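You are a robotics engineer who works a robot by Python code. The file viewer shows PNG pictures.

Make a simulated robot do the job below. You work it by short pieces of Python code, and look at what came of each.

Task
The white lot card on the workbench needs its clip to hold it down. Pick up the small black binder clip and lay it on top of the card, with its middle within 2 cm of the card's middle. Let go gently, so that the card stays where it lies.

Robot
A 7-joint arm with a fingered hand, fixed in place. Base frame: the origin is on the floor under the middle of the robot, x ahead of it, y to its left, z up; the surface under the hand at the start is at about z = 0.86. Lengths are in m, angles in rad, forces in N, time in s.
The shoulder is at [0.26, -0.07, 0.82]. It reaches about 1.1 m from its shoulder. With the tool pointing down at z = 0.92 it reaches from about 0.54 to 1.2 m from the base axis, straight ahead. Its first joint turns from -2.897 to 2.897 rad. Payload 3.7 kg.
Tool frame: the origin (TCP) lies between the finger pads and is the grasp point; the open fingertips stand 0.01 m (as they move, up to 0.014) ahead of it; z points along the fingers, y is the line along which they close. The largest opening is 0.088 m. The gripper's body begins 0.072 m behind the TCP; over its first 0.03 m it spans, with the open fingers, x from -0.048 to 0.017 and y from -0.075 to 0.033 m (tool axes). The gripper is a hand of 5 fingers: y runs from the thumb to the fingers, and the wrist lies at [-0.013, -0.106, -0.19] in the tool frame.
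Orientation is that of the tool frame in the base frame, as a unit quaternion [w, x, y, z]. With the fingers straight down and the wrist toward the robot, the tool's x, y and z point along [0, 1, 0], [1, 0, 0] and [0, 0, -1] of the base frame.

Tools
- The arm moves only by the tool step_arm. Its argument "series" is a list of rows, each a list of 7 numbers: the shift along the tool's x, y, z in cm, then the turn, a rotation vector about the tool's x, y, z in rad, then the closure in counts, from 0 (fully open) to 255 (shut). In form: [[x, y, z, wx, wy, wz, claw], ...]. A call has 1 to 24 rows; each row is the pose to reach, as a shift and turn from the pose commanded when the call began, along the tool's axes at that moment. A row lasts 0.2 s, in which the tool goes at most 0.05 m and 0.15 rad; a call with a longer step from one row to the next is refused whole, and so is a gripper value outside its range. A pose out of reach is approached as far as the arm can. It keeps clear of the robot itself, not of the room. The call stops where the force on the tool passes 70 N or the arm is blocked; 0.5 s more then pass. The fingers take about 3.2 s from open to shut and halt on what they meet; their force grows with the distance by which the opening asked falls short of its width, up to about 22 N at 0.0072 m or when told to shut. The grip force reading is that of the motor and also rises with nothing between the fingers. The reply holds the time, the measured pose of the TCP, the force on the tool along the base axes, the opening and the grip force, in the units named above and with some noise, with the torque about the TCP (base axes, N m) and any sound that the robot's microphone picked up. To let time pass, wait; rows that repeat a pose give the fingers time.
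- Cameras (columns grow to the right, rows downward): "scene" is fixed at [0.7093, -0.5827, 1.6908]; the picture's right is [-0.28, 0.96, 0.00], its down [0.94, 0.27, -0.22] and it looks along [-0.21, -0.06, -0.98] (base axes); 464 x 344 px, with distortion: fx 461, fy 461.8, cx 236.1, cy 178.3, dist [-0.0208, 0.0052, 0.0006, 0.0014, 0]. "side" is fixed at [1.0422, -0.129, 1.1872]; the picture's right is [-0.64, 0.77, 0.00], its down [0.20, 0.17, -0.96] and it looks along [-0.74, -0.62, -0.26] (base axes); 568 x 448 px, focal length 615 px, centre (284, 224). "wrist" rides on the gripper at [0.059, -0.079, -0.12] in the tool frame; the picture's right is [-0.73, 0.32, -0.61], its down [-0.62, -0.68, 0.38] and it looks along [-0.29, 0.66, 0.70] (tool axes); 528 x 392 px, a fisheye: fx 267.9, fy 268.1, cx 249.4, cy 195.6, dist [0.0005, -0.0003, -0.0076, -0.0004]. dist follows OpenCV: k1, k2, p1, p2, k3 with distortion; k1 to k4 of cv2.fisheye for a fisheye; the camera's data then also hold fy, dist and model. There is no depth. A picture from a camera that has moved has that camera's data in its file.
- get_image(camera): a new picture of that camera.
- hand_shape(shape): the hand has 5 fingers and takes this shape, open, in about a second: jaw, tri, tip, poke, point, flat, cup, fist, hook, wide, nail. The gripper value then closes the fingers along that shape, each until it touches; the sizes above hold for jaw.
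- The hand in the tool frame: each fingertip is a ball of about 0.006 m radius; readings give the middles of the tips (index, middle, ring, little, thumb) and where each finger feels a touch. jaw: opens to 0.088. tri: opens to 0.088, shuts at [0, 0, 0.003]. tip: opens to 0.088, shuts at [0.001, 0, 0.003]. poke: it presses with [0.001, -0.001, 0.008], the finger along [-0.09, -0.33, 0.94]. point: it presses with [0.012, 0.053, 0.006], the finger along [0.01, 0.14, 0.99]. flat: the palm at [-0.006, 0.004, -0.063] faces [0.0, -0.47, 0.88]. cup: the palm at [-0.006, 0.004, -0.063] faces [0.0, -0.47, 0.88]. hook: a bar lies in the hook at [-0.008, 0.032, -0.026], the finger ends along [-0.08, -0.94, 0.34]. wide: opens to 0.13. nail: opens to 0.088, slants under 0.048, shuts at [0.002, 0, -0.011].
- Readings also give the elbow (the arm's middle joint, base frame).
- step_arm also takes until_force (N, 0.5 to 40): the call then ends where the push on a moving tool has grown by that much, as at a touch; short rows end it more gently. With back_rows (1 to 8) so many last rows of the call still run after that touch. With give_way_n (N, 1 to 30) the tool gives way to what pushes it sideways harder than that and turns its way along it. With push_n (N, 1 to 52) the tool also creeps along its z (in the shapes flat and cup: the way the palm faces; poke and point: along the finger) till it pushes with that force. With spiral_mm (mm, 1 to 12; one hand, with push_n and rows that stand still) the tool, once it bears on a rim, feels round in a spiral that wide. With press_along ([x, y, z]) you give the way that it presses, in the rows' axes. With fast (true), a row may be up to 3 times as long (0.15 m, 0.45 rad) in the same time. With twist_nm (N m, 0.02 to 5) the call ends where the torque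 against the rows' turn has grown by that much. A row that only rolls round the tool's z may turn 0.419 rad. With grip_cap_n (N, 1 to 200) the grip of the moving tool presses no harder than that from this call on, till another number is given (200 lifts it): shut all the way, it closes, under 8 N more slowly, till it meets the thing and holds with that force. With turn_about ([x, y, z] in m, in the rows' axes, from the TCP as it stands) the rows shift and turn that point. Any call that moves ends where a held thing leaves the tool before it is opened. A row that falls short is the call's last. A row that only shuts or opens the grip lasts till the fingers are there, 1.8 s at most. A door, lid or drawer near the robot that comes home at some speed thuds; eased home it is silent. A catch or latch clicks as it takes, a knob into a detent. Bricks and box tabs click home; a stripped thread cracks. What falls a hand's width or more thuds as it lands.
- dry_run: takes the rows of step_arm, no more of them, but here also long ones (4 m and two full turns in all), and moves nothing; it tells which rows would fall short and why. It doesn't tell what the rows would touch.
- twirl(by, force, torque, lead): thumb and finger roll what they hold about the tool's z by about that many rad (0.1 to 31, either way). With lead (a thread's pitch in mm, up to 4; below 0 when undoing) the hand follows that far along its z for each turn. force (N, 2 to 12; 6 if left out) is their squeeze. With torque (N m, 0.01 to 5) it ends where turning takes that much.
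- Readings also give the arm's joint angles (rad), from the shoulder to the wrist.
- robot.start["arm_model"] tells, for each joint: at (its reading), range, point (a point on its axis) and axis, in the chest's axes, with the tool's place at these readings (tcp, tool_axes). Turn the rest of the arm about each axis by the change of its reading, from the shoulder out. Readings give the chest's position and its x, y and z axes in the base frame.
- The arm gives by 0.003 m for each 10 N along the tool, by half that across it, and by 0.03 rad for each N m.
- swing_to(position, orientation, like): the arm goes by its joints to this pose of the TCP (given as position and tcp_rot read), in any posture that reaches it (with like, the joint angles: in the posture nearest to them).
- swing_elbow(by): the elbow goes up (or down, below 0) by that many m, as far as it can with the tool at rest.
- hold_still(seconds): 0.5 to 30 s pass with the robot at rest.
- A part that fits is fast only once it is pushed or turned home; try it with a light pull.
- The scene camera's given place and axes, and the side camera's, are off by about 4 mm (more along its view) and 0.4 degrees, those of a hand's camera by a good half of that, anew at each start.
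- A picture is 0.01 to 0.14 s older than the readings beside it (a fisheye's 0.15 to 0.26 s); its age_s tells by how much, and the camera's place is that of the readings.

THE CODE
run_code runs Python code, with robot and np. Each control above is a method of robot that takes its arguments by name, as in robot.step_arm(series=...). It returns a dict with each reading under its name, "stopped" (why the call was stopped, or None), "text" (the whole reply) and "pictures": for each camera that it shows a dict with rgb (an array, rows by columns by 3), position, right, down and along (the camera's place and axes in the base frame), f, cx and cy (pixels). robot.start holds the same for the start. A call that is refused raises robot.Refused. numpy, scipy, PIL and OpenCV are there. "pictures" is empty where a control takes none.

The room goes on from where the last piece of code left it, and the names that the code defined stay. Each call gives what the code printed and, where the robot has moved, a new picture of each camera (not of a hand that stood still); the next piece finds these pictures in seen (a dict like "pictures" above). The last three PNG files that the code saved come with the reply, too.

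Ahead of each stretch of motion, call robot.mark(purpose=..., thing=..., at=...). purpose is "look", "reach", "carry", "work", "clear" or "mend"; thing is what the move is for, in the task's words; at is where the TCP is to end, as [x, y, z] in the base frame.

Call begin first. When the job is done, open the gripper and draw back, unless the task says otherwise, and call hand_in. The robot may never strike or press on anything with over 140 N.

Request:
begin()

```text
The code runs in /workdir/runs/start0.
clock: 0.0
position: [0.4017, -0.4083, 1.059]
tcp_rot: [0.001, 0.707, 0.707, 0.0]
wrist_force: [0.2, -0.1, 0.5]
wrist_torque: [0.04, -0.02, -0.02]
gripper_width: 0.0877
finger_force: 0.0
shape: jaw
fingertips: [[0.0054, 0.0491, 0.0026], [-0.0085, 0.0495, 0.0028], [-0.0224, 0.0493, -0.0004], [-0.0359, 0.0482, -0.0161], [0.0003, -0.0493, 0.0016]]
joint angles: [-0.021, -0.588, -0.932, 1.974, 0.042, 1.122, -0.932]
elbow: [0.0207, -0.1091, 1.2223]
chest position: [0.2603, -0.0017, 0.8198]
chest axes: [[1.0, 0.0, -0.0005], [0.0, 1.0, 0.0008], [0.0005, -0.0008, 1.0]]
at 0 s; pictures: scene, wrist, side
```

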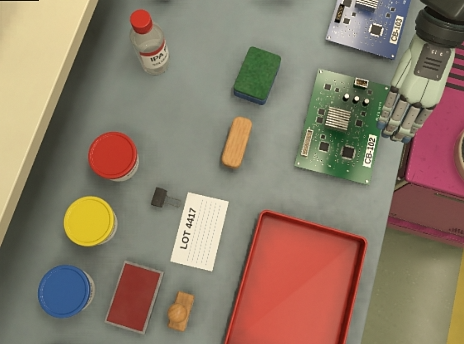

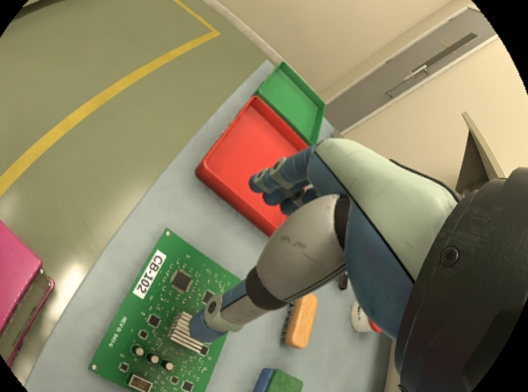

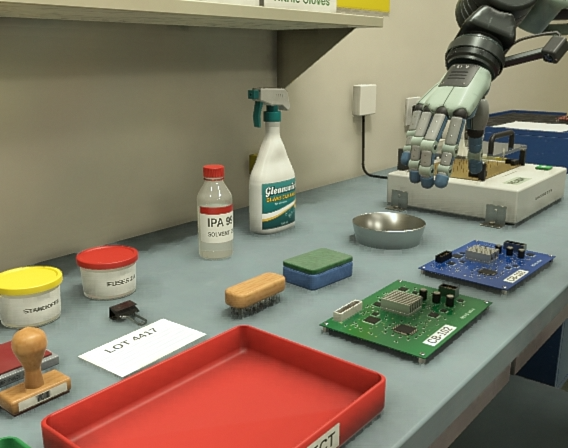

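```python
import cv2
from PIL import Image
print(robot.start.keys())
print(robot.start['arm_model'])
P=robot.start['pictures']
for k,v in P.items(): print(k,{a:b for a,b in v.items() if a!='rgb'})
def crop(p,box,s,name):
    im=Image.fromarray(np.asarray(p['rgb'] if isinstance(p,dict) else p).astype(np.uint8)).crop(box)
    im.resize((im.width*s,im.height*s),Image.BICUBIC).save(name)
r=robot.get_image(camera='scene');print(r.keys(),r['text'])
def avg(c,n=8):
    L=[robot.get_image(camera=c)['pictures'][c] for i in range(n)]
    p=dict(L[-1]);p['rgb']=np.mean([l['rgb'] for l in L],0).round().astype(np.uint8);return p
S0=avg('scene');D0=avg('side')
crop(S0,(140,175,200,225),16,'a.png');crop(D0,(95,285,165,335),14,'b.png');crop(S0,(80,120,280,340),4,'c.png')
```

```text
dict_keys(['stopped', 'text', 'clock', 'position', 'tcp_rot', 'wrist_force', 'wrist_torque', 'gripper_width', 'finger_force', 'shape', 'fingertips', 'joint angles', 'elbow', 'chest position', 'chest axes', 'pictures', 'arm_model'])
{'at': [-0.02094, -0.58853, -0.93131, 1.97467, 0.04259, 1.12294, -0.93166], 'range': [[-2.86234, 2.86234], [-1.46608, 2.05949], [-2.56563, 2.56563], [0.03491, 2.56563], [-2.86234, 2.86234], [-2.00713, 2.00713], [-3.00197, 3.00197]], 'point': [[-0.0003, -0.0695, -0.1595], [-0.0004, -0.0694, 0.0005], [-0.0781, -0.0709, 0.1169], [-0.238, -0.1076, 0.4022], [-0.1597, -0.2168, 0.4369], [0.0344, -0.4203, 0.4309], [0.0765, -0.4204, 0.375]], 'axis': [[0.0005, -0.0008, -1.0], [-0.0209, 0.9998, -0.0008], [-0.5555, -0.011, 0.8314], [0.6545, 0.611, 0.4453], [0.6899, -0.7236, -0.0212], [0.6408, 0.5967, 0.483], [0.6024, -0.0007, -0.7982]], 'slides': [False, False, False, False, False, False, False], 'tcp': [0.1404, -0.4079, 0.2412], 'tool_axes': [[0.0002, 1.0, -0.0007], [1.0, -0.0002, 0.0007],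 [0.0007, -0.0007, -1.0]]}
scene {'position': array([ 0.7093, -0.5827,  1.6908]), 'right': array([-0.2753,  0.9613,  0.    ]), 'down': array([ 0.9375,  0.2685, -0.2211]), 'along': array([-0.2126, -0.0609, -0.9752]), 'f': 461.0, 'cx': 236.1, 'cy': 178.3, 'fy': 461.8, 'dist': array([-0.0208,  0.0052,  0.0006,  0.0014,  0.    ]), 'model': 'radial', 'age_s': 0.047}
wrist {'position': array([ 0.3219, -0.3501,  1.18  ]), 'right': array([ 0.323 , -0.7263,  0.6067]), 'down': array([-0.6812, -0.6235, -0.3837]), 'along': array([ 0.6569, -0.2894, -0.6962]), 'f': 267.9, 'cx': 249.4, 'cy': 195.6, 'fy': 268.1, 'dist': array([ 0.0005, -0.0003, -0.0076, -0.0004]), 'model': 'fisheye', 'age_s': 0.232}
side {'position': array([ 1.0422, -0.129 ,  1.1872]), 'right': array([-0.6381,  0.7699,  0.    ]), 'down': array([ 0.2027,  0.168 , -0.9647]), 'along': array([-0.7427, -0.6156, -0.2633]), 'f': 615.4, 'cx': 284.0, 'cy': 224.0, 'age_s': 0.032}
dict_keys(['stopped', 'text', 'taken', 'pictures']) taken
at 0 s; pictures: a.png, b.png, c.png
```

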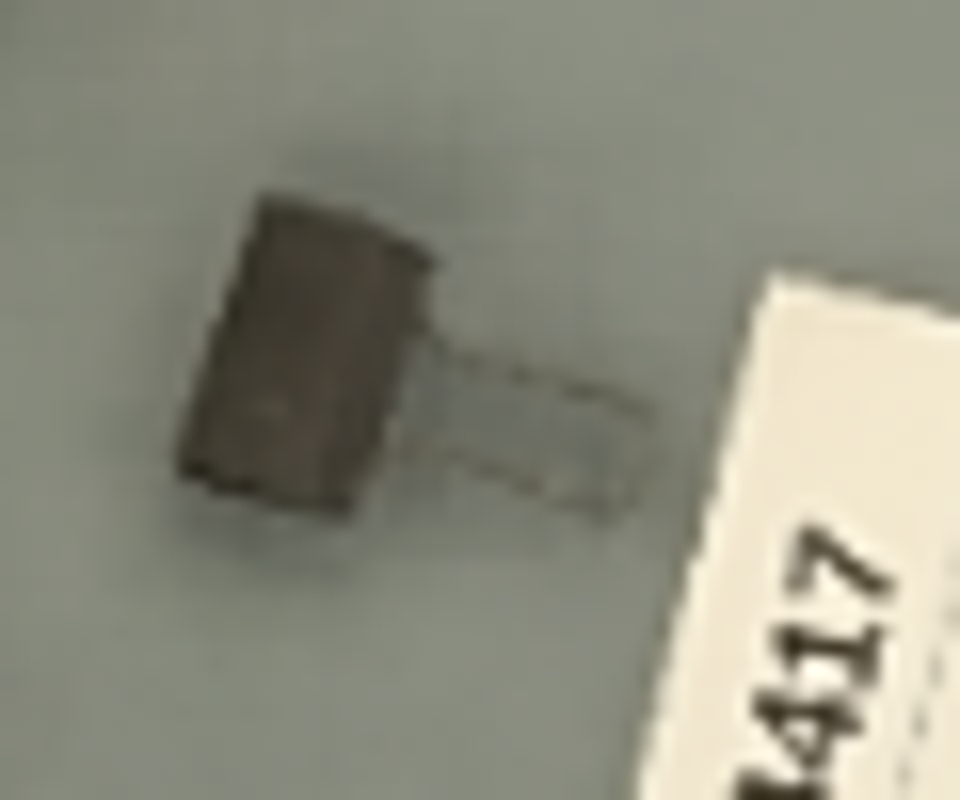

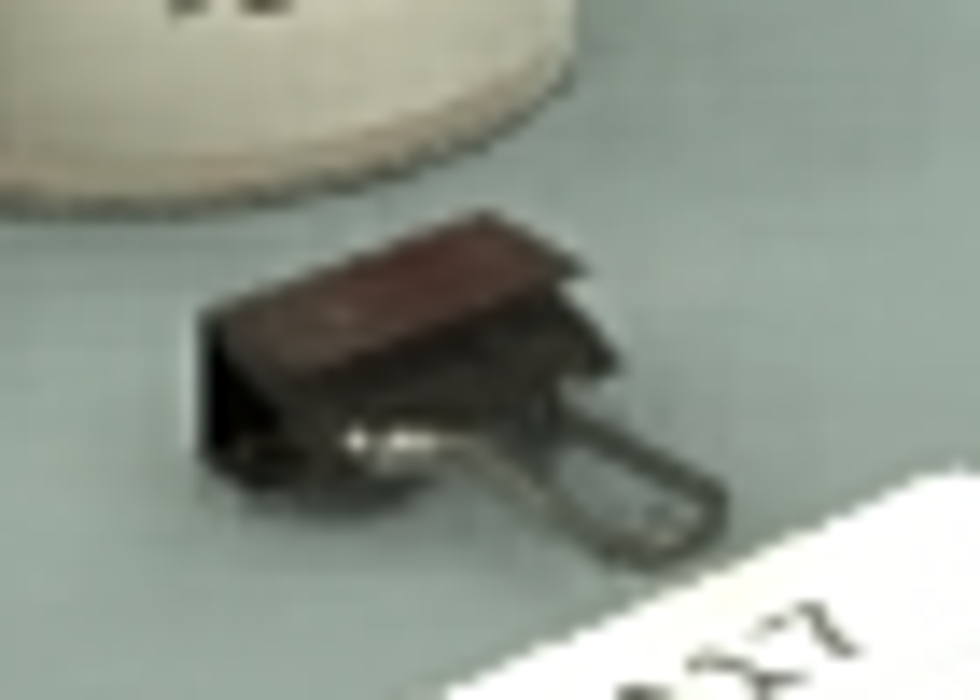

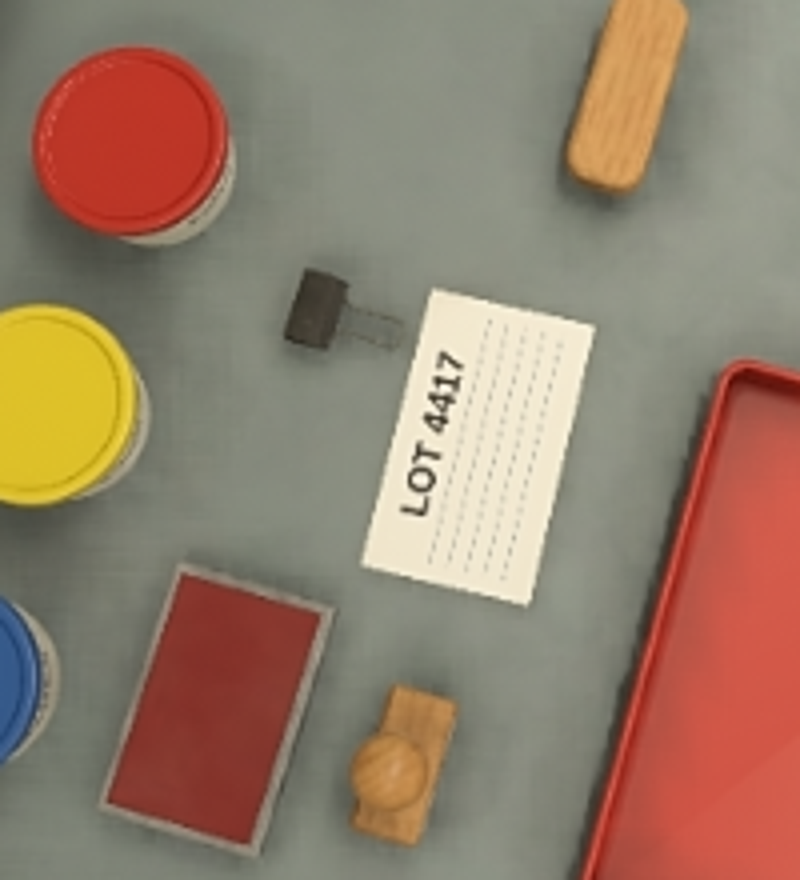

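```python
def ray(p,uv):
    K=np.array([[p['f'],0,p['cx']],[0,p.get('fy',p['f']),p['cy']],[0,0,1.]])
    q=np.array(uv,float).reshape(1,1,2)
    if p.get('model')=='fisheye': n=cv2.fisheye.undistortPoints(q,K,np.array(p['dist'])).ravel()
    else: n=cv2.undistortPoints(q,K,np.array(p.get('dist',np.zeros(5)))).ravel()
    d=n[0]*p['right']+n[1]*p['down']+p['along'];return np.array(p['position']),d/np.linalg.norm(d)
def onz(p,uv,z):
    o,d=ray(p,uv);return o+d*(z-o[2])/d[2]
def tri(*a):
    A=np.zeros((3,3));b=np.zeros(3);R=[ray(p,uv) for p,uv in a]
    for o,d in R:
        M=np.eye(3)-np.outer(d,d);A+=M;b+=M@o
    x=np.linalg.solve(A,b);return x,[round(np.linalg.norm(np.cross(x-o,d)),4) for o,d in R]
def proj(p,X):
    X=np.atleast_2d(X)-p['position'];c=np.stack([X@p['right'],X@p['down'],X@p['along']],1)
    K=np.array([[p['f'],0,p['cx']],[0,p.get('fy',p['f']),p['cy']],[0,0,1.]])
    if p.get('model')=='fisheye': return cv2.fisheye.projectPoints(c.reshape(-1,1,3),np.zeros(3),np.zeros(3),K,np.array(p['dist']))[0].reshape(-1,2)
    return cv2.projectPoints(c,np.zeros(3),np.zeros(3),K,np.array(p.get('dist',np.zeros(5))))[0].reshape(-1,2)
np.set_printoptions(precision=4,suppress=True)
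crop(D0,(70,305,220,390),7,'a.png')
cs=[(80+x/4-.5,120+y/4-.5) for x,y in [(433,288),(596,326),(528,606),(361,565)]]
cd=[(162.5,318.5),(206,334),(122,377),(78,356.5)]
for a,b in zip(cs,cd): print(tri((S0,a),(D0,b)),onz(S0,a,.86),onz(D0,b,.86))
ks=[(140+x/16-.5,175+y/16-.5) for x,y in [(262,190),(440,250),(352,522),(172,475),(635,465)]]
kd=[(95+x/14-.5,285+y/14-.5) for x,y in [(485,208),(592,268),(300,380),(198,315),(695,545)]]
for a,b in zip(ks,kd): print(tri((S0,a),(D0,b)),onz(S0,a,.872))
print('lids',tri((S0,(112.5,154.5)),(D0,(107,255))),tri((S0,(89,220.5)),(D0,(27,278))),'stamp',tri((S0,(177,312.5)),(D0,(29,343))),'bottle',tri((S0,(140.5,19)),(D0,(213,167))))
crop(D0,(0,0,568,448),2,'b.png');crop(S0,(0,0,464,344),2,'c.png')
```

```text
(array([ 0.5783, -0.7139,  0.8623]), [np.float64(0.0018), np.float64(0.0018)]) [ 0.5765 -0.7131  0.86  ] [ 0.5765 -0.7189  0.86  ]
(array([ 0.5746, -0.6372,  0.8625]), [np.float64(0.0017), np.float64(0.0017)]) [ 0.5728 -0.6362  0.86  ] [ 0.5724 -0.642   0.86  ]
(array([ 0.7023, -0.6307,  0.8618]), [np.float64(0.0009), np.float64(0.0009)]) [ 0.7015 -0.6303  0.86  ] [ 0.7012 -0.634   0.86  ]
(array([ 0.7058, -0.7071,  0.8616]), [np.float64(0.001), np.float64(0.001)]) [ 0.7049 -0.7068  0.86  ] [ 0.705  -0.7106  0.86  ]
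(array([ 0.5875, -0.7697,  0.8769]), [np.float64(0.0017), np.float64(0.0017)]) [ 0.5853 -0.7698  0.872 ]
(array([ 0.5895, -0.7489,  0.8771]), [np.float64(0.0029), np.float64(0.0029)]) [ 0.5864 -0.7482  0.872 ]
(array([ 0.6216, -0.7489,  0.8766]), [np.float64(0.0029), np.float64(0.0029)]) [ 0.6187 -0.7482  0.872 ]
(array([ 0.6207, -0.7688,  0.877 ]), [np.float64(0.0011), np.float64(0.0011)]) [ 0.6192 -0.7693  0.872 ]
(array([ 0.6029, -0.7216,  0.8616]), [np.float64(0.0006), np.float64(0.0006)]) [ 0.6037 -0.7195  0.872 ]
lids (array([ 0.5604, -0.8524,  0.9144]), [np.float64(0.0021), np.float64(0.0021)]) (array([ 0.6807, -0.8523,  0.9138]), [np.float64(0.0018), np.float64(0.0018)]) stamp (array([ 0.7813, -0.6621,  0.9209]), [np.float64(0.0013), np.float64(0.0013)]) bottle (array([ 0.3488, -0.8516,  1.0125]), [np.float64(0.0023), np.float64(0.0023)])
at 0 s; pictures: a.png, b.png, c.png
```

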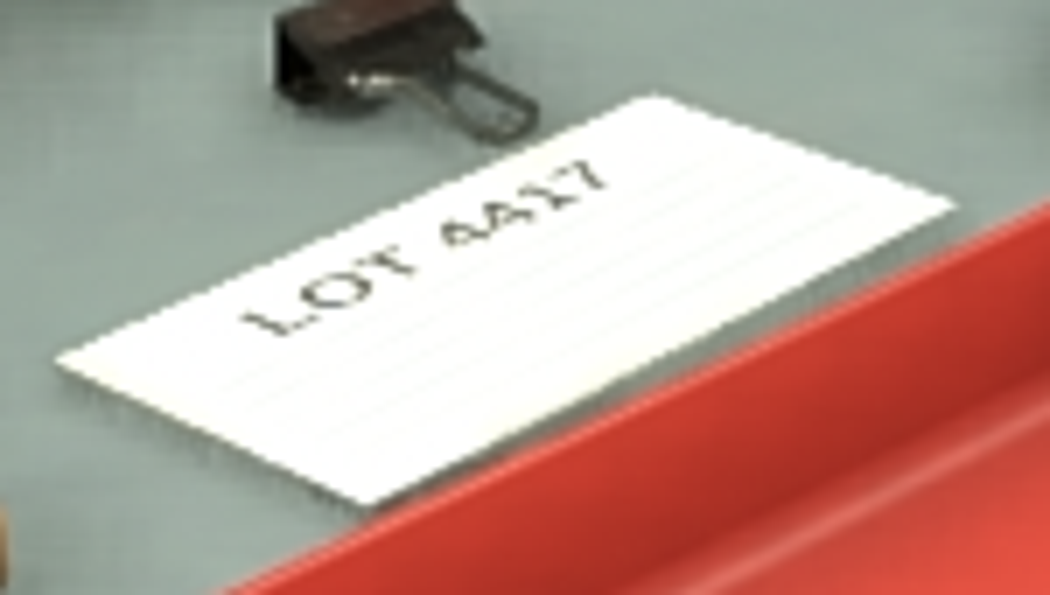

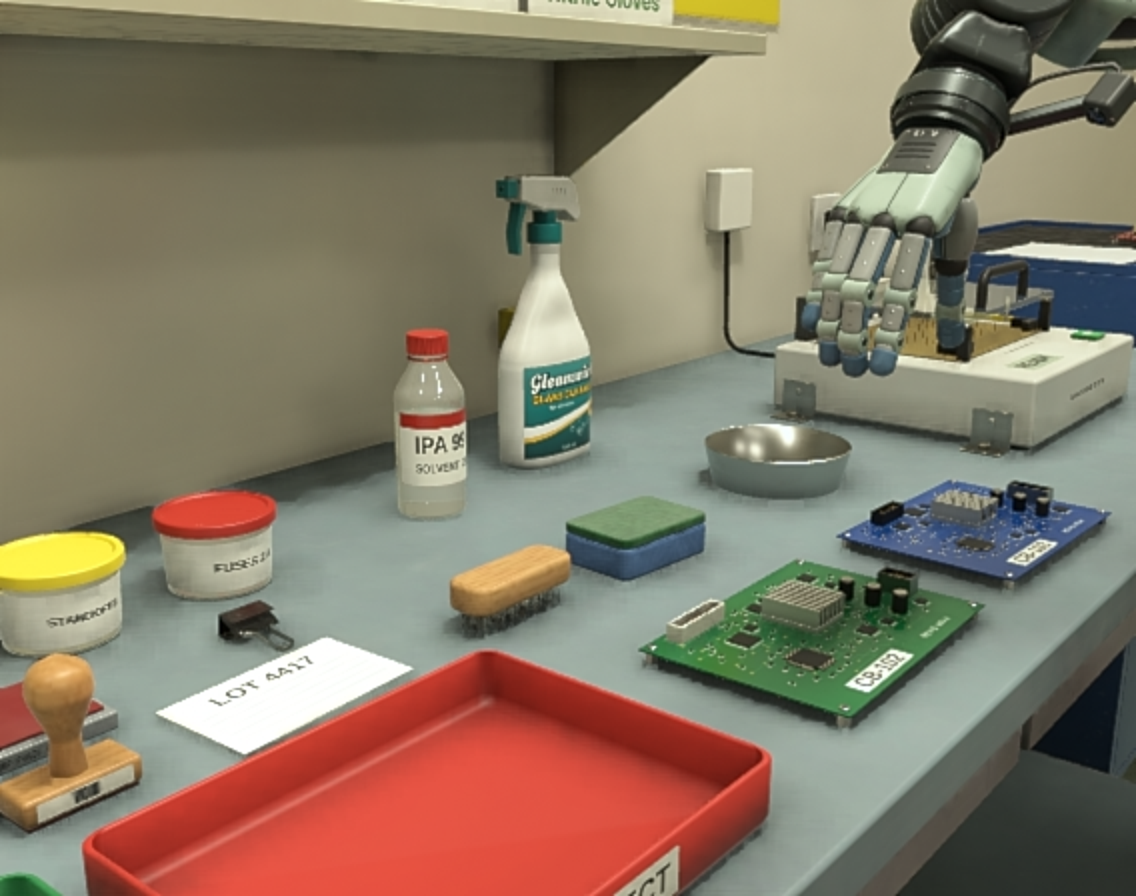

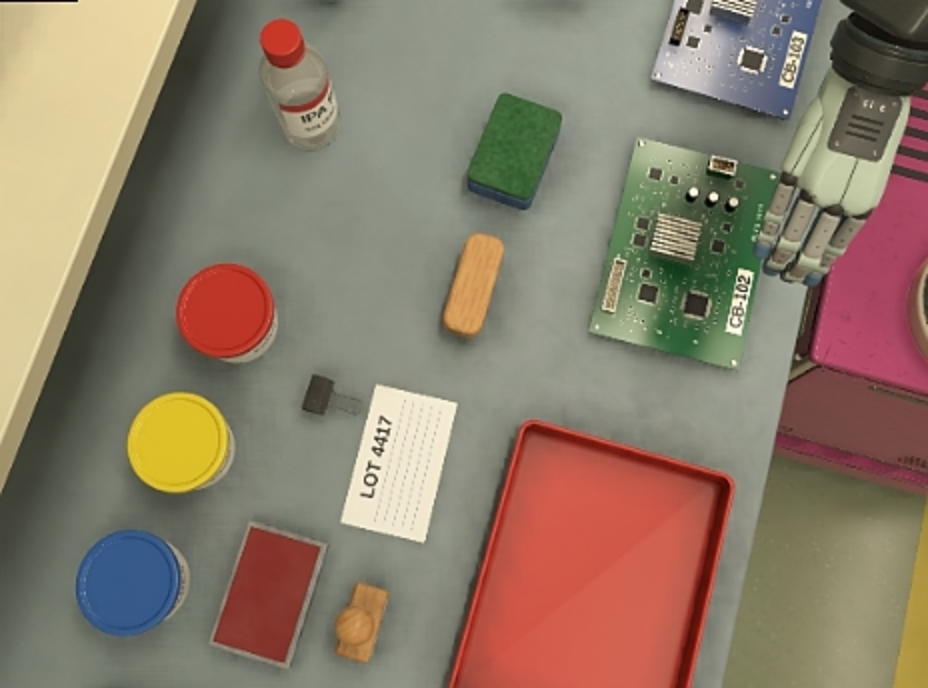

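```python
from scipy.spatial.transform import Rotation as Ro
# shelf edge
for z in (1.2,1.22,1.24,1.26,1.28): print(z,onz(S0,(97,0),z),onz(S0,(0,247),z),proj(D0,[onz(S0,(97,0),z),onz(S0,(0,247),z)]).ravel())
R0=np.array([[0,1,0],[1,0,0],[0,0,-1.]]).T
cmd=np.array(robot.start['position'],float)
def rows_for(pts,claws):
    return [list(map(float,R0.T@(np.array(p)-cmd)*100))+[0,0,0,float(c)] for p,c in zip(pts,claws)]
print(robot.dry_run(series=rows_for([[.6045,-.759,.93],[.6045,-.759,.872],[.6045,-.759,.91],[.64,-.675,.91],[.64,-.675,.872]],[90]*5))['text'])
```

```text
1.2 [ 0.4371 -0.8351  1.2   ] [ 0.7432 -0.8343  1.2   ] [173.9327  46.7782 -48.0377  43.5435]
1.22 [ 0.4482 -0.8249  1.22  ] [ 0.7419 -0.824   1.22  ] [171.9979  31.7456 -45.0831  23.4746]
1.24 [ 0.4593 -0.8146  1.24  ] [ 0.7405 -0.8138  1.24  ] [169.9719  16.004  -42.0299   2.7354]
1.26 [ 0.4704 -0.8043  1.26  ] [ 0.7391 -0.8035  1.26  ] [167.848   -0.4982 -38.8729 -18.7083]
1.28 [ 0.4814 -0.794   1.28  ] [ 0.7377 -0.7933  1.28  ] [165.619  -17.8174 -35.6069 -40.8929]
every row is in reach
fingertips at the last pose, as now bent (base frame): [[0.688, -0.67, 0.871], [0.689, -0.684, 0.87], [0.689, -0.698, 0.873], [0.687, -0.711, 0.889], [0.589, -0.675, 0.872]]
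at 0 s; pictures: scene, wrist, side
```

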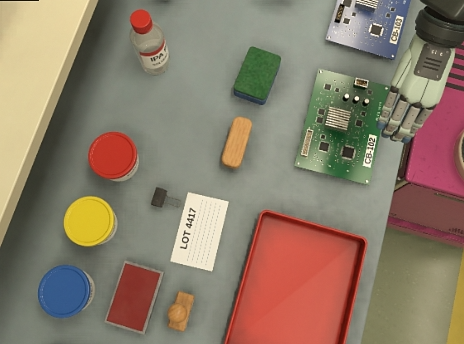

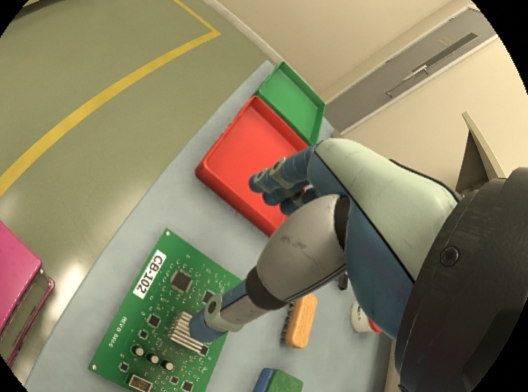

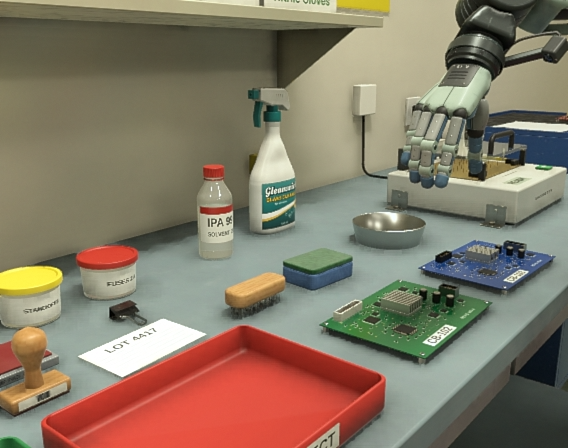

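```python
def go(pts,claws,**k):
    global cmd
    r=robot.step_arm(series=rows_for(pts,claws),**k)
    cmd=np.array(pts[-1],float) if not r['stopped'] else np.array(r['position'],float)
    print(r['text']);return r
def bez(C,n):
    C=np.array(C,float);out=[]
    for i in range(1,n+1):
        t=i/n;s=t*t*(3-2*t);Q=C.copy()
        while len(Q)>1: Q=Q[:-1]*(1-s)+Q[1:]*s
        out.append(Q[0])
    return np.array(out)
H=[.604,-.757,.912]
robot.mark(purpose='reach',thing='small black binder clip',at=H)
r=robot.hand_shape(shape='tip');print(r['text'])
n=16
pts=bez([cmd,cmd+[.06,-.11,-.02],[.595,-.735,.965],H],n)
print(np.linalg.norm(np.diff(np.vstack([cmd,pts]),axis=0),axis=1).max())
r=go(pts,np.minimum(np.linspace(8,120,n),95))
S1=avg('scene');D1=avg('side');W1=avg('wrist')
crop(S1,(120,130,230,240),8,'a.png');crop(D1,(70,210,200,340),7,'b.png');crop(W1,(130,130,370,370),4,'c.png')
```

```text
clock: 0.9
position: [0.4019, -0.4082, 1.0592]
tcp_rot: [0.0, 0.707, 0.707, 0.001]
wrist_force: [0.1, 0.2, 0.4]
wrist_torque: [0.01, -0.01, -0.02]
gripper_width: 0.0878
finger_force: 0.0
shape: tip
fingertips: [[0.0004, 0.0497, 0.0024], [-0.0082, -0.0025, -0.0346], [-0.0207, -0.0058, -0.0417], [-0.0318, -0.0062, -0.0459], [0.0003, -0.0493, 0.0016]]
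joint angles: [-0.021, -0.588, -0.93, 1.974, 0.044, 1.124, -0.93]
elbow: [0.0207, -0.1091, 1.2223]
chest position: [0.2603, -0.0017, 0.8198]
chest axes: [[1.0, 0.0, -0.0005], [0.0, 1.0, 0.0008], [0.0005, -0.0008, 1.0]]
0.049348787731553254
clock: 5.2
position: [0.6036, -0.7587, 0.9119]
tcp_rot: [-0.001, 0.707, 0.707, 0.0]
wrist_force: [1.1, -0.4, -0.8]
wrist_torque: [0.01, -0.01, 0.03]
gripper_width: 0.0536
finger_force: 0.1
shape: tip
fingertips: [[0.0001, 0.0323, 0.0036], [-0.0071, -0.0024, -0.04], [-0.0207, -0.0059, -0.0465], [-0.0309, -0.0071, -0.0516], [-0.0003, -0.0345, 0.0026]]
joint angles: [-1.403, -0.895, -2.053, 1.117, -0.251, 1.101, -0.955]
elbow: [0.2371, -0.4468, 1.0966]
joints allow a turn about the tool's z of: [3.142, -0.873]
chest position: [0.2605, -0.0016, 0.8194]
chest axes: [[1.0, 0.0, -0.0008], [0.0, 1.0, 0.0018], [0.0008, -0.0018, 1.0]]
at 5 s; pictures: scene, wrist, side, a.png, b.png, c.png
```

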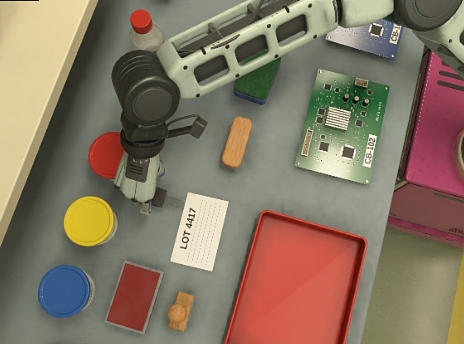

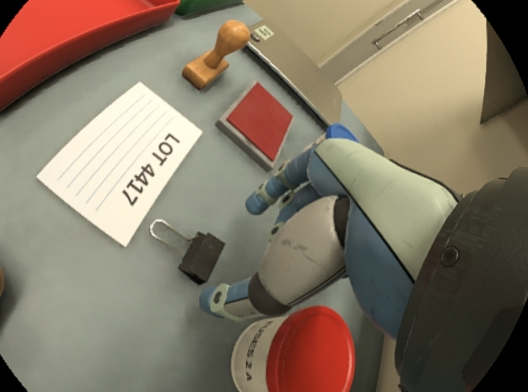

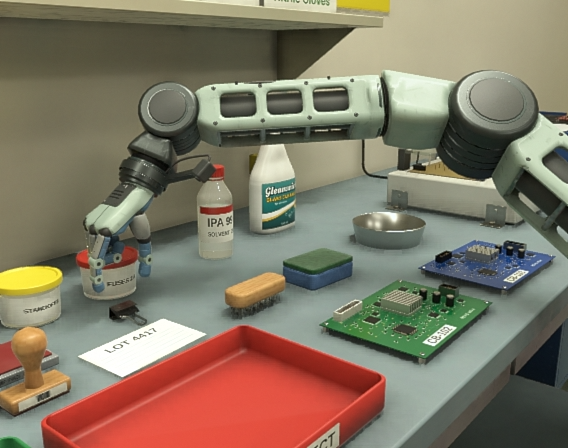

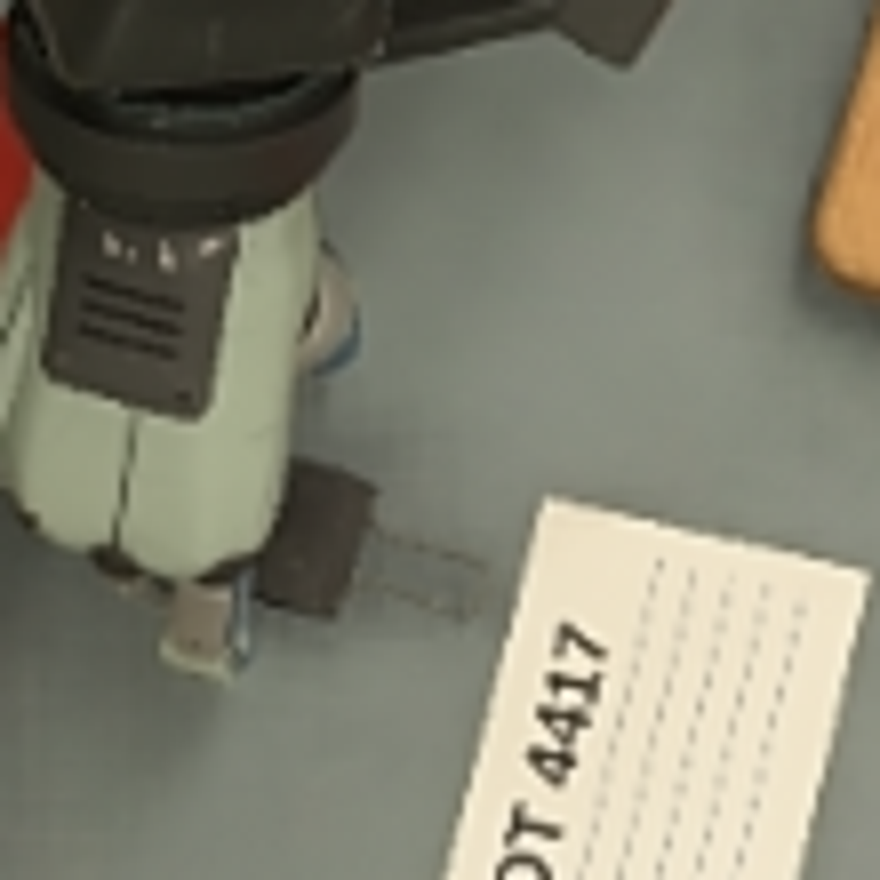

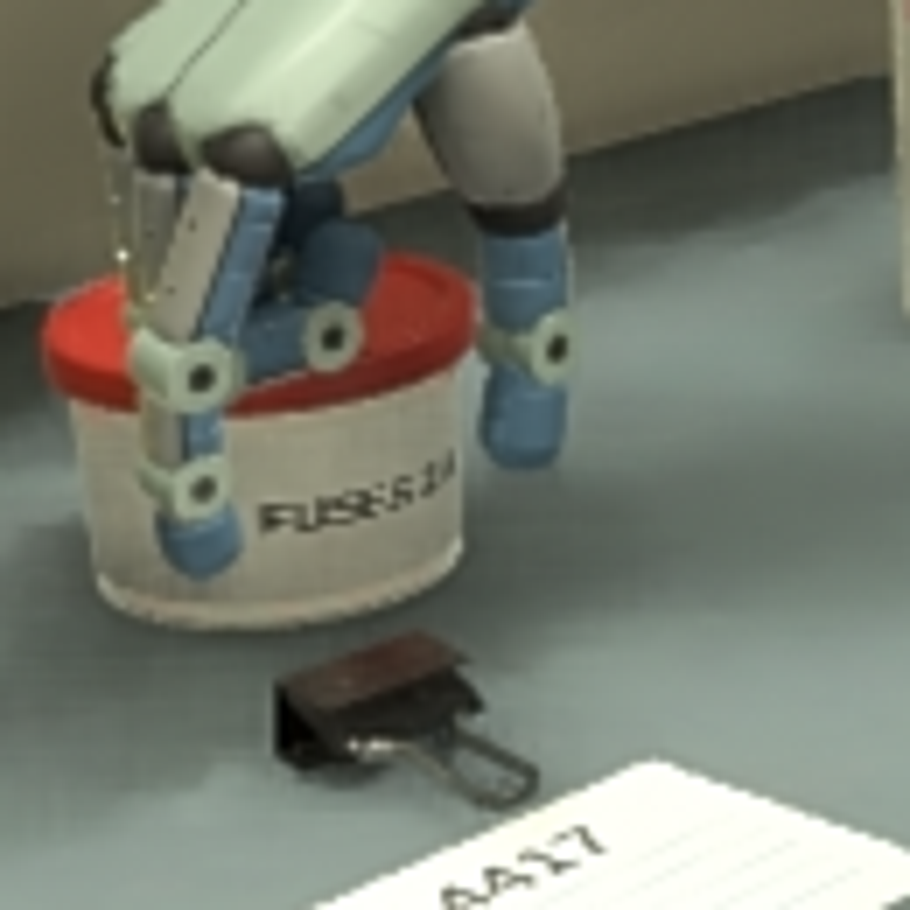

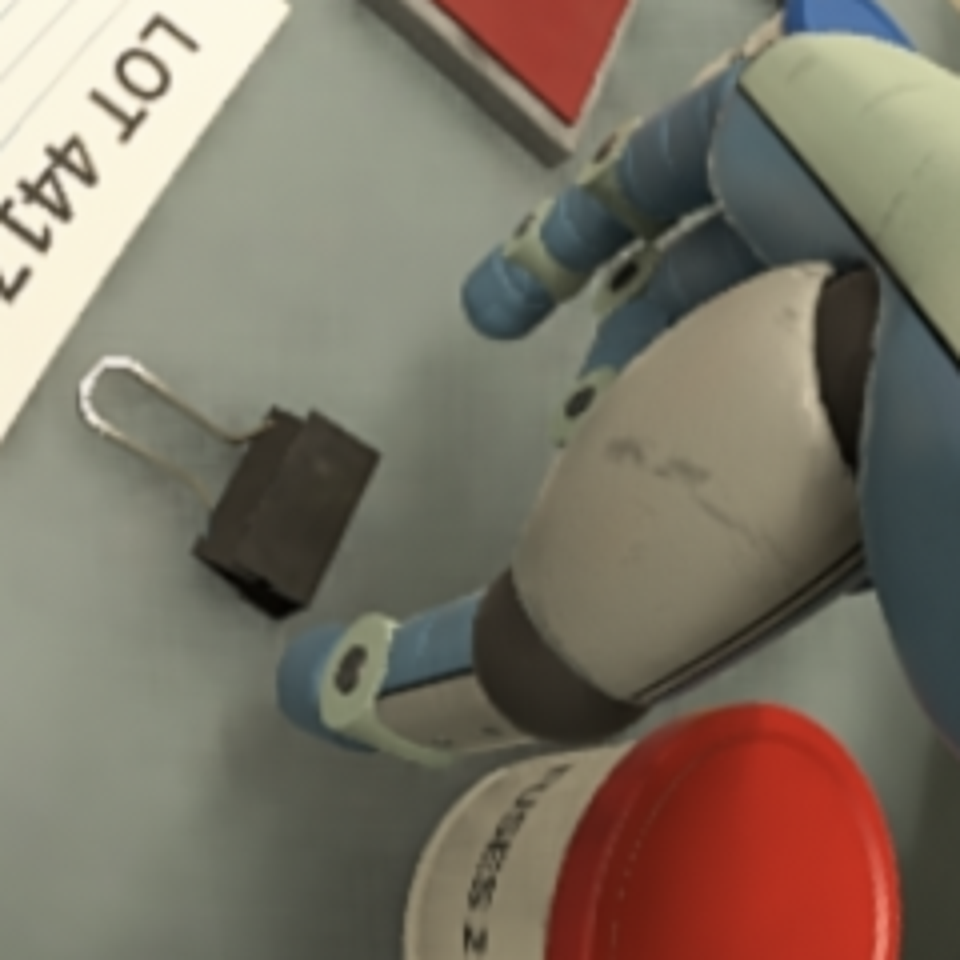

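```python
def tips(r):
    q=r['tcp_rot'];R=Ro.from_quat([*q[1:],q[0]]).as_matrix();return np.array(r['position'])+np.array(r['fingertips'])@R.T
T=tips(r)[[0,4]];print(T)
print('side',(proj(D1,T)+.5-[70,210])*7,'wrist',(proj(W1,T)+.5-[130,130])*4,'scene',(proj(S1,T)+.5-[120,130])*8)
kw=[(130+x/4-.5,130+y/4-.5) for x,y in [(308,608),(243,560),(313,410),(382,455),(88,372)]]
for a,b,c in zip(ks,kd,kw): print(tri((S0,a),(D0,b),(W1,c)),tri((D0,b),(W1,c)),onz(W1,c,.876))
cw=[(125.5,246.5),(36.5,177),(139.5,82),(202,131.5)]
for a,b,c in zip(cs,cd,cw): print(tri((S0,a),(D0,b),(W1,c)),onz(W1,c,.861))
crop(W1,(140,205,240,295),10,'a.png')
```

```text
[[ 0.6359 -0.7586  0.9083]
 [ 0.5691 -0.759   0.9093]]
side [[228.2175 558.7665]
 [530.3032 453.1095]] wrist [[506.0358 319.2585]
 [356.7712 677.2309]] scene [[238.4013 656.7769]
 [332.178  362.8808]]
(array([ 0.588 , -0.7666,  0.8767]), [np.float64(0.0028), np.float64(0.0033), np.float64(0.0045)]) (array([ 0.5895, -0.7646,  0.877 ]), [np.float64(0.0035), np.float64(0.0035)]) [ 0.5871 -0.762   0.876 ]
(array([ 0.5887, -0.7489,  0.8762]), [np.float64(0.0023), np.float64(0.0035), np.float64(0.0012)]) (array([ 0.5897, -0.7501,  0.8756]), [np.float64(0.0023), np.float64(0.0023)]) [ 0.5877 -0.7481  0.876 ]
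(array([ 0.6209, -0.7485,  0.8754]), [np.float64(0.0021), np.float64(0.0039), np.float64(0.002)]) (array([ 0.6221, -0.7493,  0.8748]), [np.float64(0.0029), np.float64(0.0029)]) [ 0.6188 -0.7466  0.876 ]
(array([ 0.621 , -0.7661,  0.8767]), [np.float64(0.0024), np.float64(0.0025), np.float64(0.004)]) (array([ 0.6221, -0.7643,  0.8769]), [np.float64(0.003), np.float64(0.003)]) [ 0.6201 -0.7621  0.876 ]
(array([ 0.6045, -0.7167,  0.8642]), [np.float64(0.0044), np.float64(0.0023), np.float64(0.0053)]) (array([ 0.6063, -0.7134,  0.8642]), [np.float64(0.003), np.float64(0.003)]) [ 0.5983 -0.7104  0.876 ]
(array([ 0.5793, -0.7102,  0.8641]), [np.float64(0.0031), np.float64(0.0032), np.float64(0.0042)]) [ 0.5796 -0.7062  0.861 ]
(array([ 0.5752, -0.6345,  0.865 ]), [np.float64(0.0021), np.float64(0.0033), np.float64(0.0034)]) [ 0.5755 -0.6294  0.861 ]
(array([ 0.7025, -0.6275,  0.8638]), [np.float64(0.0027), np.float64(0.0026), np.float64(0.0039)]) [ 0.7044 -0.6225  0.861 ]
(array([ 0.7066, -0.7031,  0.8636]), [np.float64(0.0035), np.float64(0.0023), np.float64(0.0042)]) [ 0.7086 -0.6989  0.861 ]
at 5 s; pictures: a.png
```

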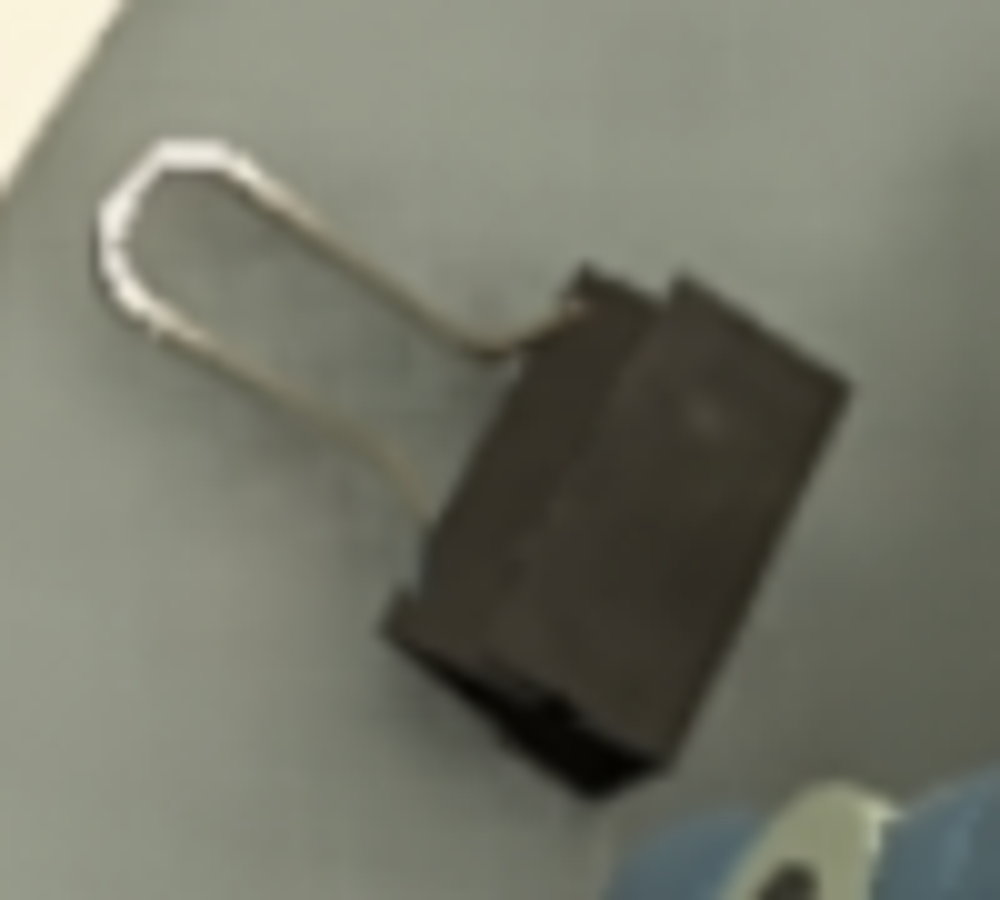

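```python
G=cmd+[.001,.0025,-.040]
robot.mark(purpose='reach',thing='small black binder clip',at=list(map(float,G)))
pts=bez([cmd,cmd+[.001,.0025,-.015],G],8)
r=go(pts,[95]*8,until_force=3)
S2=avg('scene');D2=avg('side');W2=avg('wrist')
crop(S2,(120,150,210,240),9,'a.png');crop(D2,(80,260,180,345),10,'b.png');crop(W2,(160,165,320,325),6,'c.png')
```

```text
clock: 7.4
position: [0.6043, -0.7532, 0.8725]
tcp_rot: [-0.001, 0.707, 0.707, 0.0]
wrist_force: [0.0, -0.4, -0.5]
wrist_torque: [-0.03, 0.01, 0.03]
gripper_width: 0.0536
finger_force: 0.1
shape: tip
fingertips: [[0.0001, 0.0323, 0.0036], [-0.0071, -0.0024, -0.04], [-0.0207, -0.0059, -0.0465], [-0.0309, -0.0071, -0.0516], [-0.0003, -0.0345, 0.0026]]
joint angles: [-1.381, -0.922, -2.053, 1.197, -0.272, 1.021, -0.958]
elbow: [0.2246, -0.4527, 1.0912]
joints allow a turn about the tool's z of: [3.142, -1.047]
chest position: [0.2604, -0.0016, 0.8195]
chest axes: [[1.0, 0.0, -0.0008], [0.0, 1.0, 0.0018], [0.0008, -0.0018, 1.0]]
at 7 s; pictures: scene, wrist, side, a.png, b.png, c.png
```

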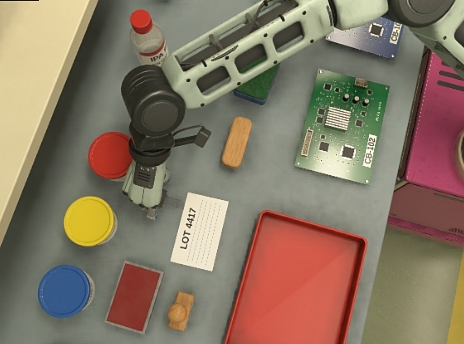

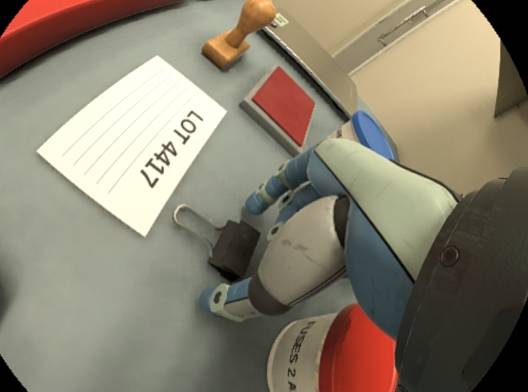

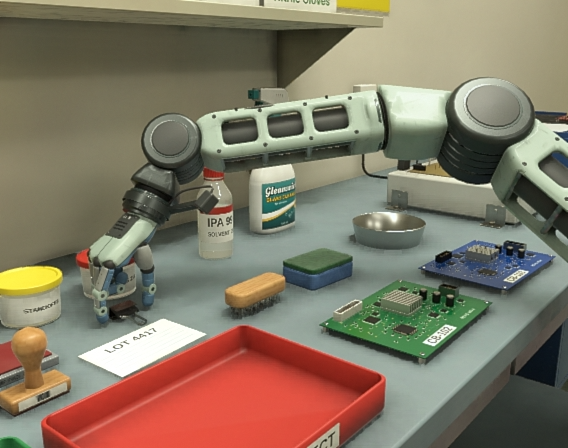

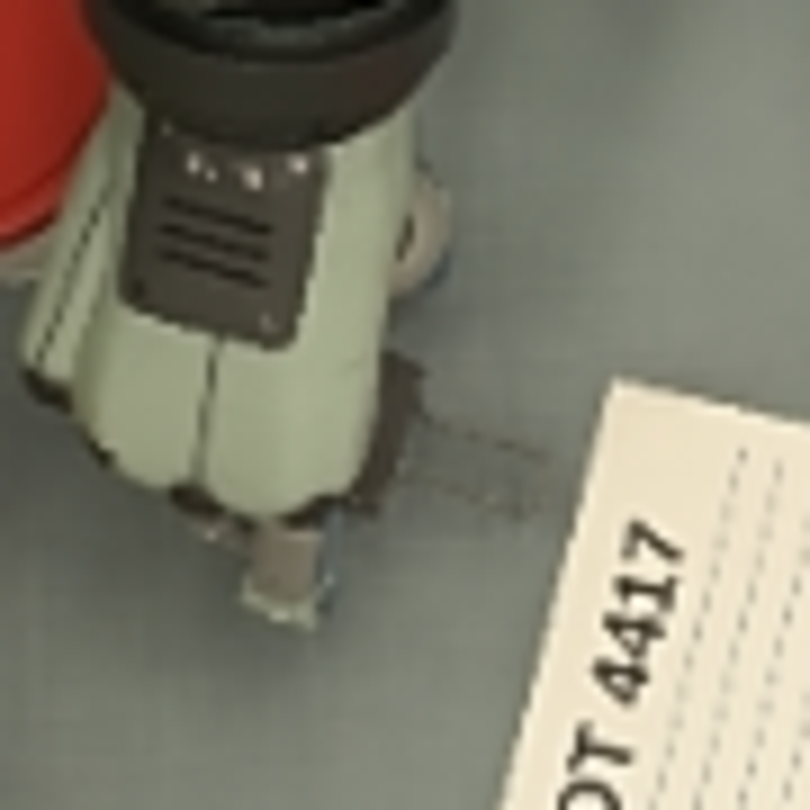

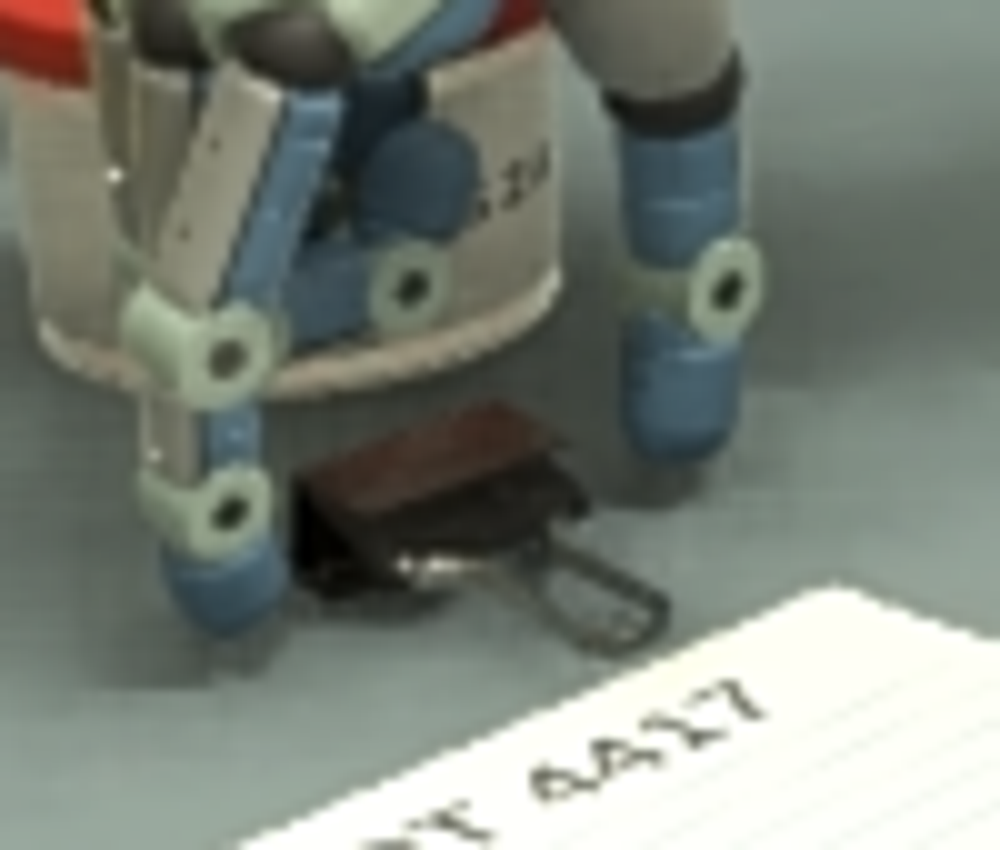

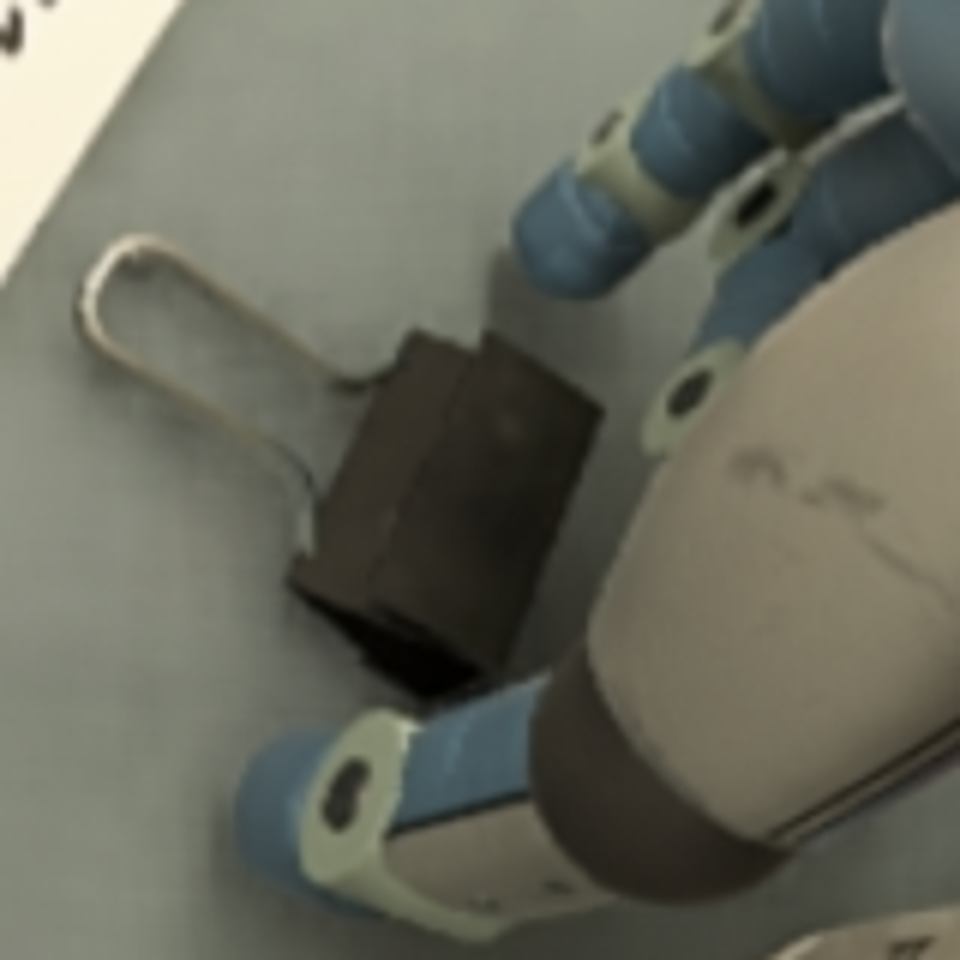

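```python
G=cmd+[0,-.003,-.001]
robot.mark(purpose='reach',thing='small black binder clip',at=list(map(float,G)))
r=go([(cmd+G)/2,G,G],[110,125,255],grip_cap_n=8)
S3=avg('scene');D3=avg('side');W3=avg('wrist')
crop(D3,(80,260,180,345),10,'b.png');crop(W3,(160,165,320,325),6,'c.png')
```

```text
clock: 9.3
position: [0.603, -0.7581, 0.8733]
tcp_rot: [-0.001, 0.707, 0.707, 0.0]
wrist_force: [-0.2, 0.7, -0.2]
wrist_torque: [-0.01, -0.01, -0.03]
gripper_width: 0.0273
finger_force: 8.1
shape: tip
fingertips: [[-0.0004, 0.0185, 0.0034], [-0.0068, -0.0031, -0.0445], [-0.0205, -0.0064, -0.0497], [-0.0302, -0.0069, -0.055], [0.0001, -0.0215, 0.0026]]
touch: [[-0.0009, 0.0143, 0.0028], -, -, -, [0.0004, -0.0173, 0.0018]]
joint angles: [-1.386, -0.927, -2.054, 1.185, -0.274, 1.028, -0.96]
elbow: [0.2247, -0.4551, 1.0829]
joints allow a turn about the tool's z of: [3.142, -1.047]
chest position: [0.2605, -0.0016, 0.8195]
chest axes: [[1.0, 0.0, -0.0008], [0.0, 1.0, 0.0018], [0.0008, -0.0018, 1.0]]
at 9 s; pictures: scene, wrist, side, b.png, c.png
```

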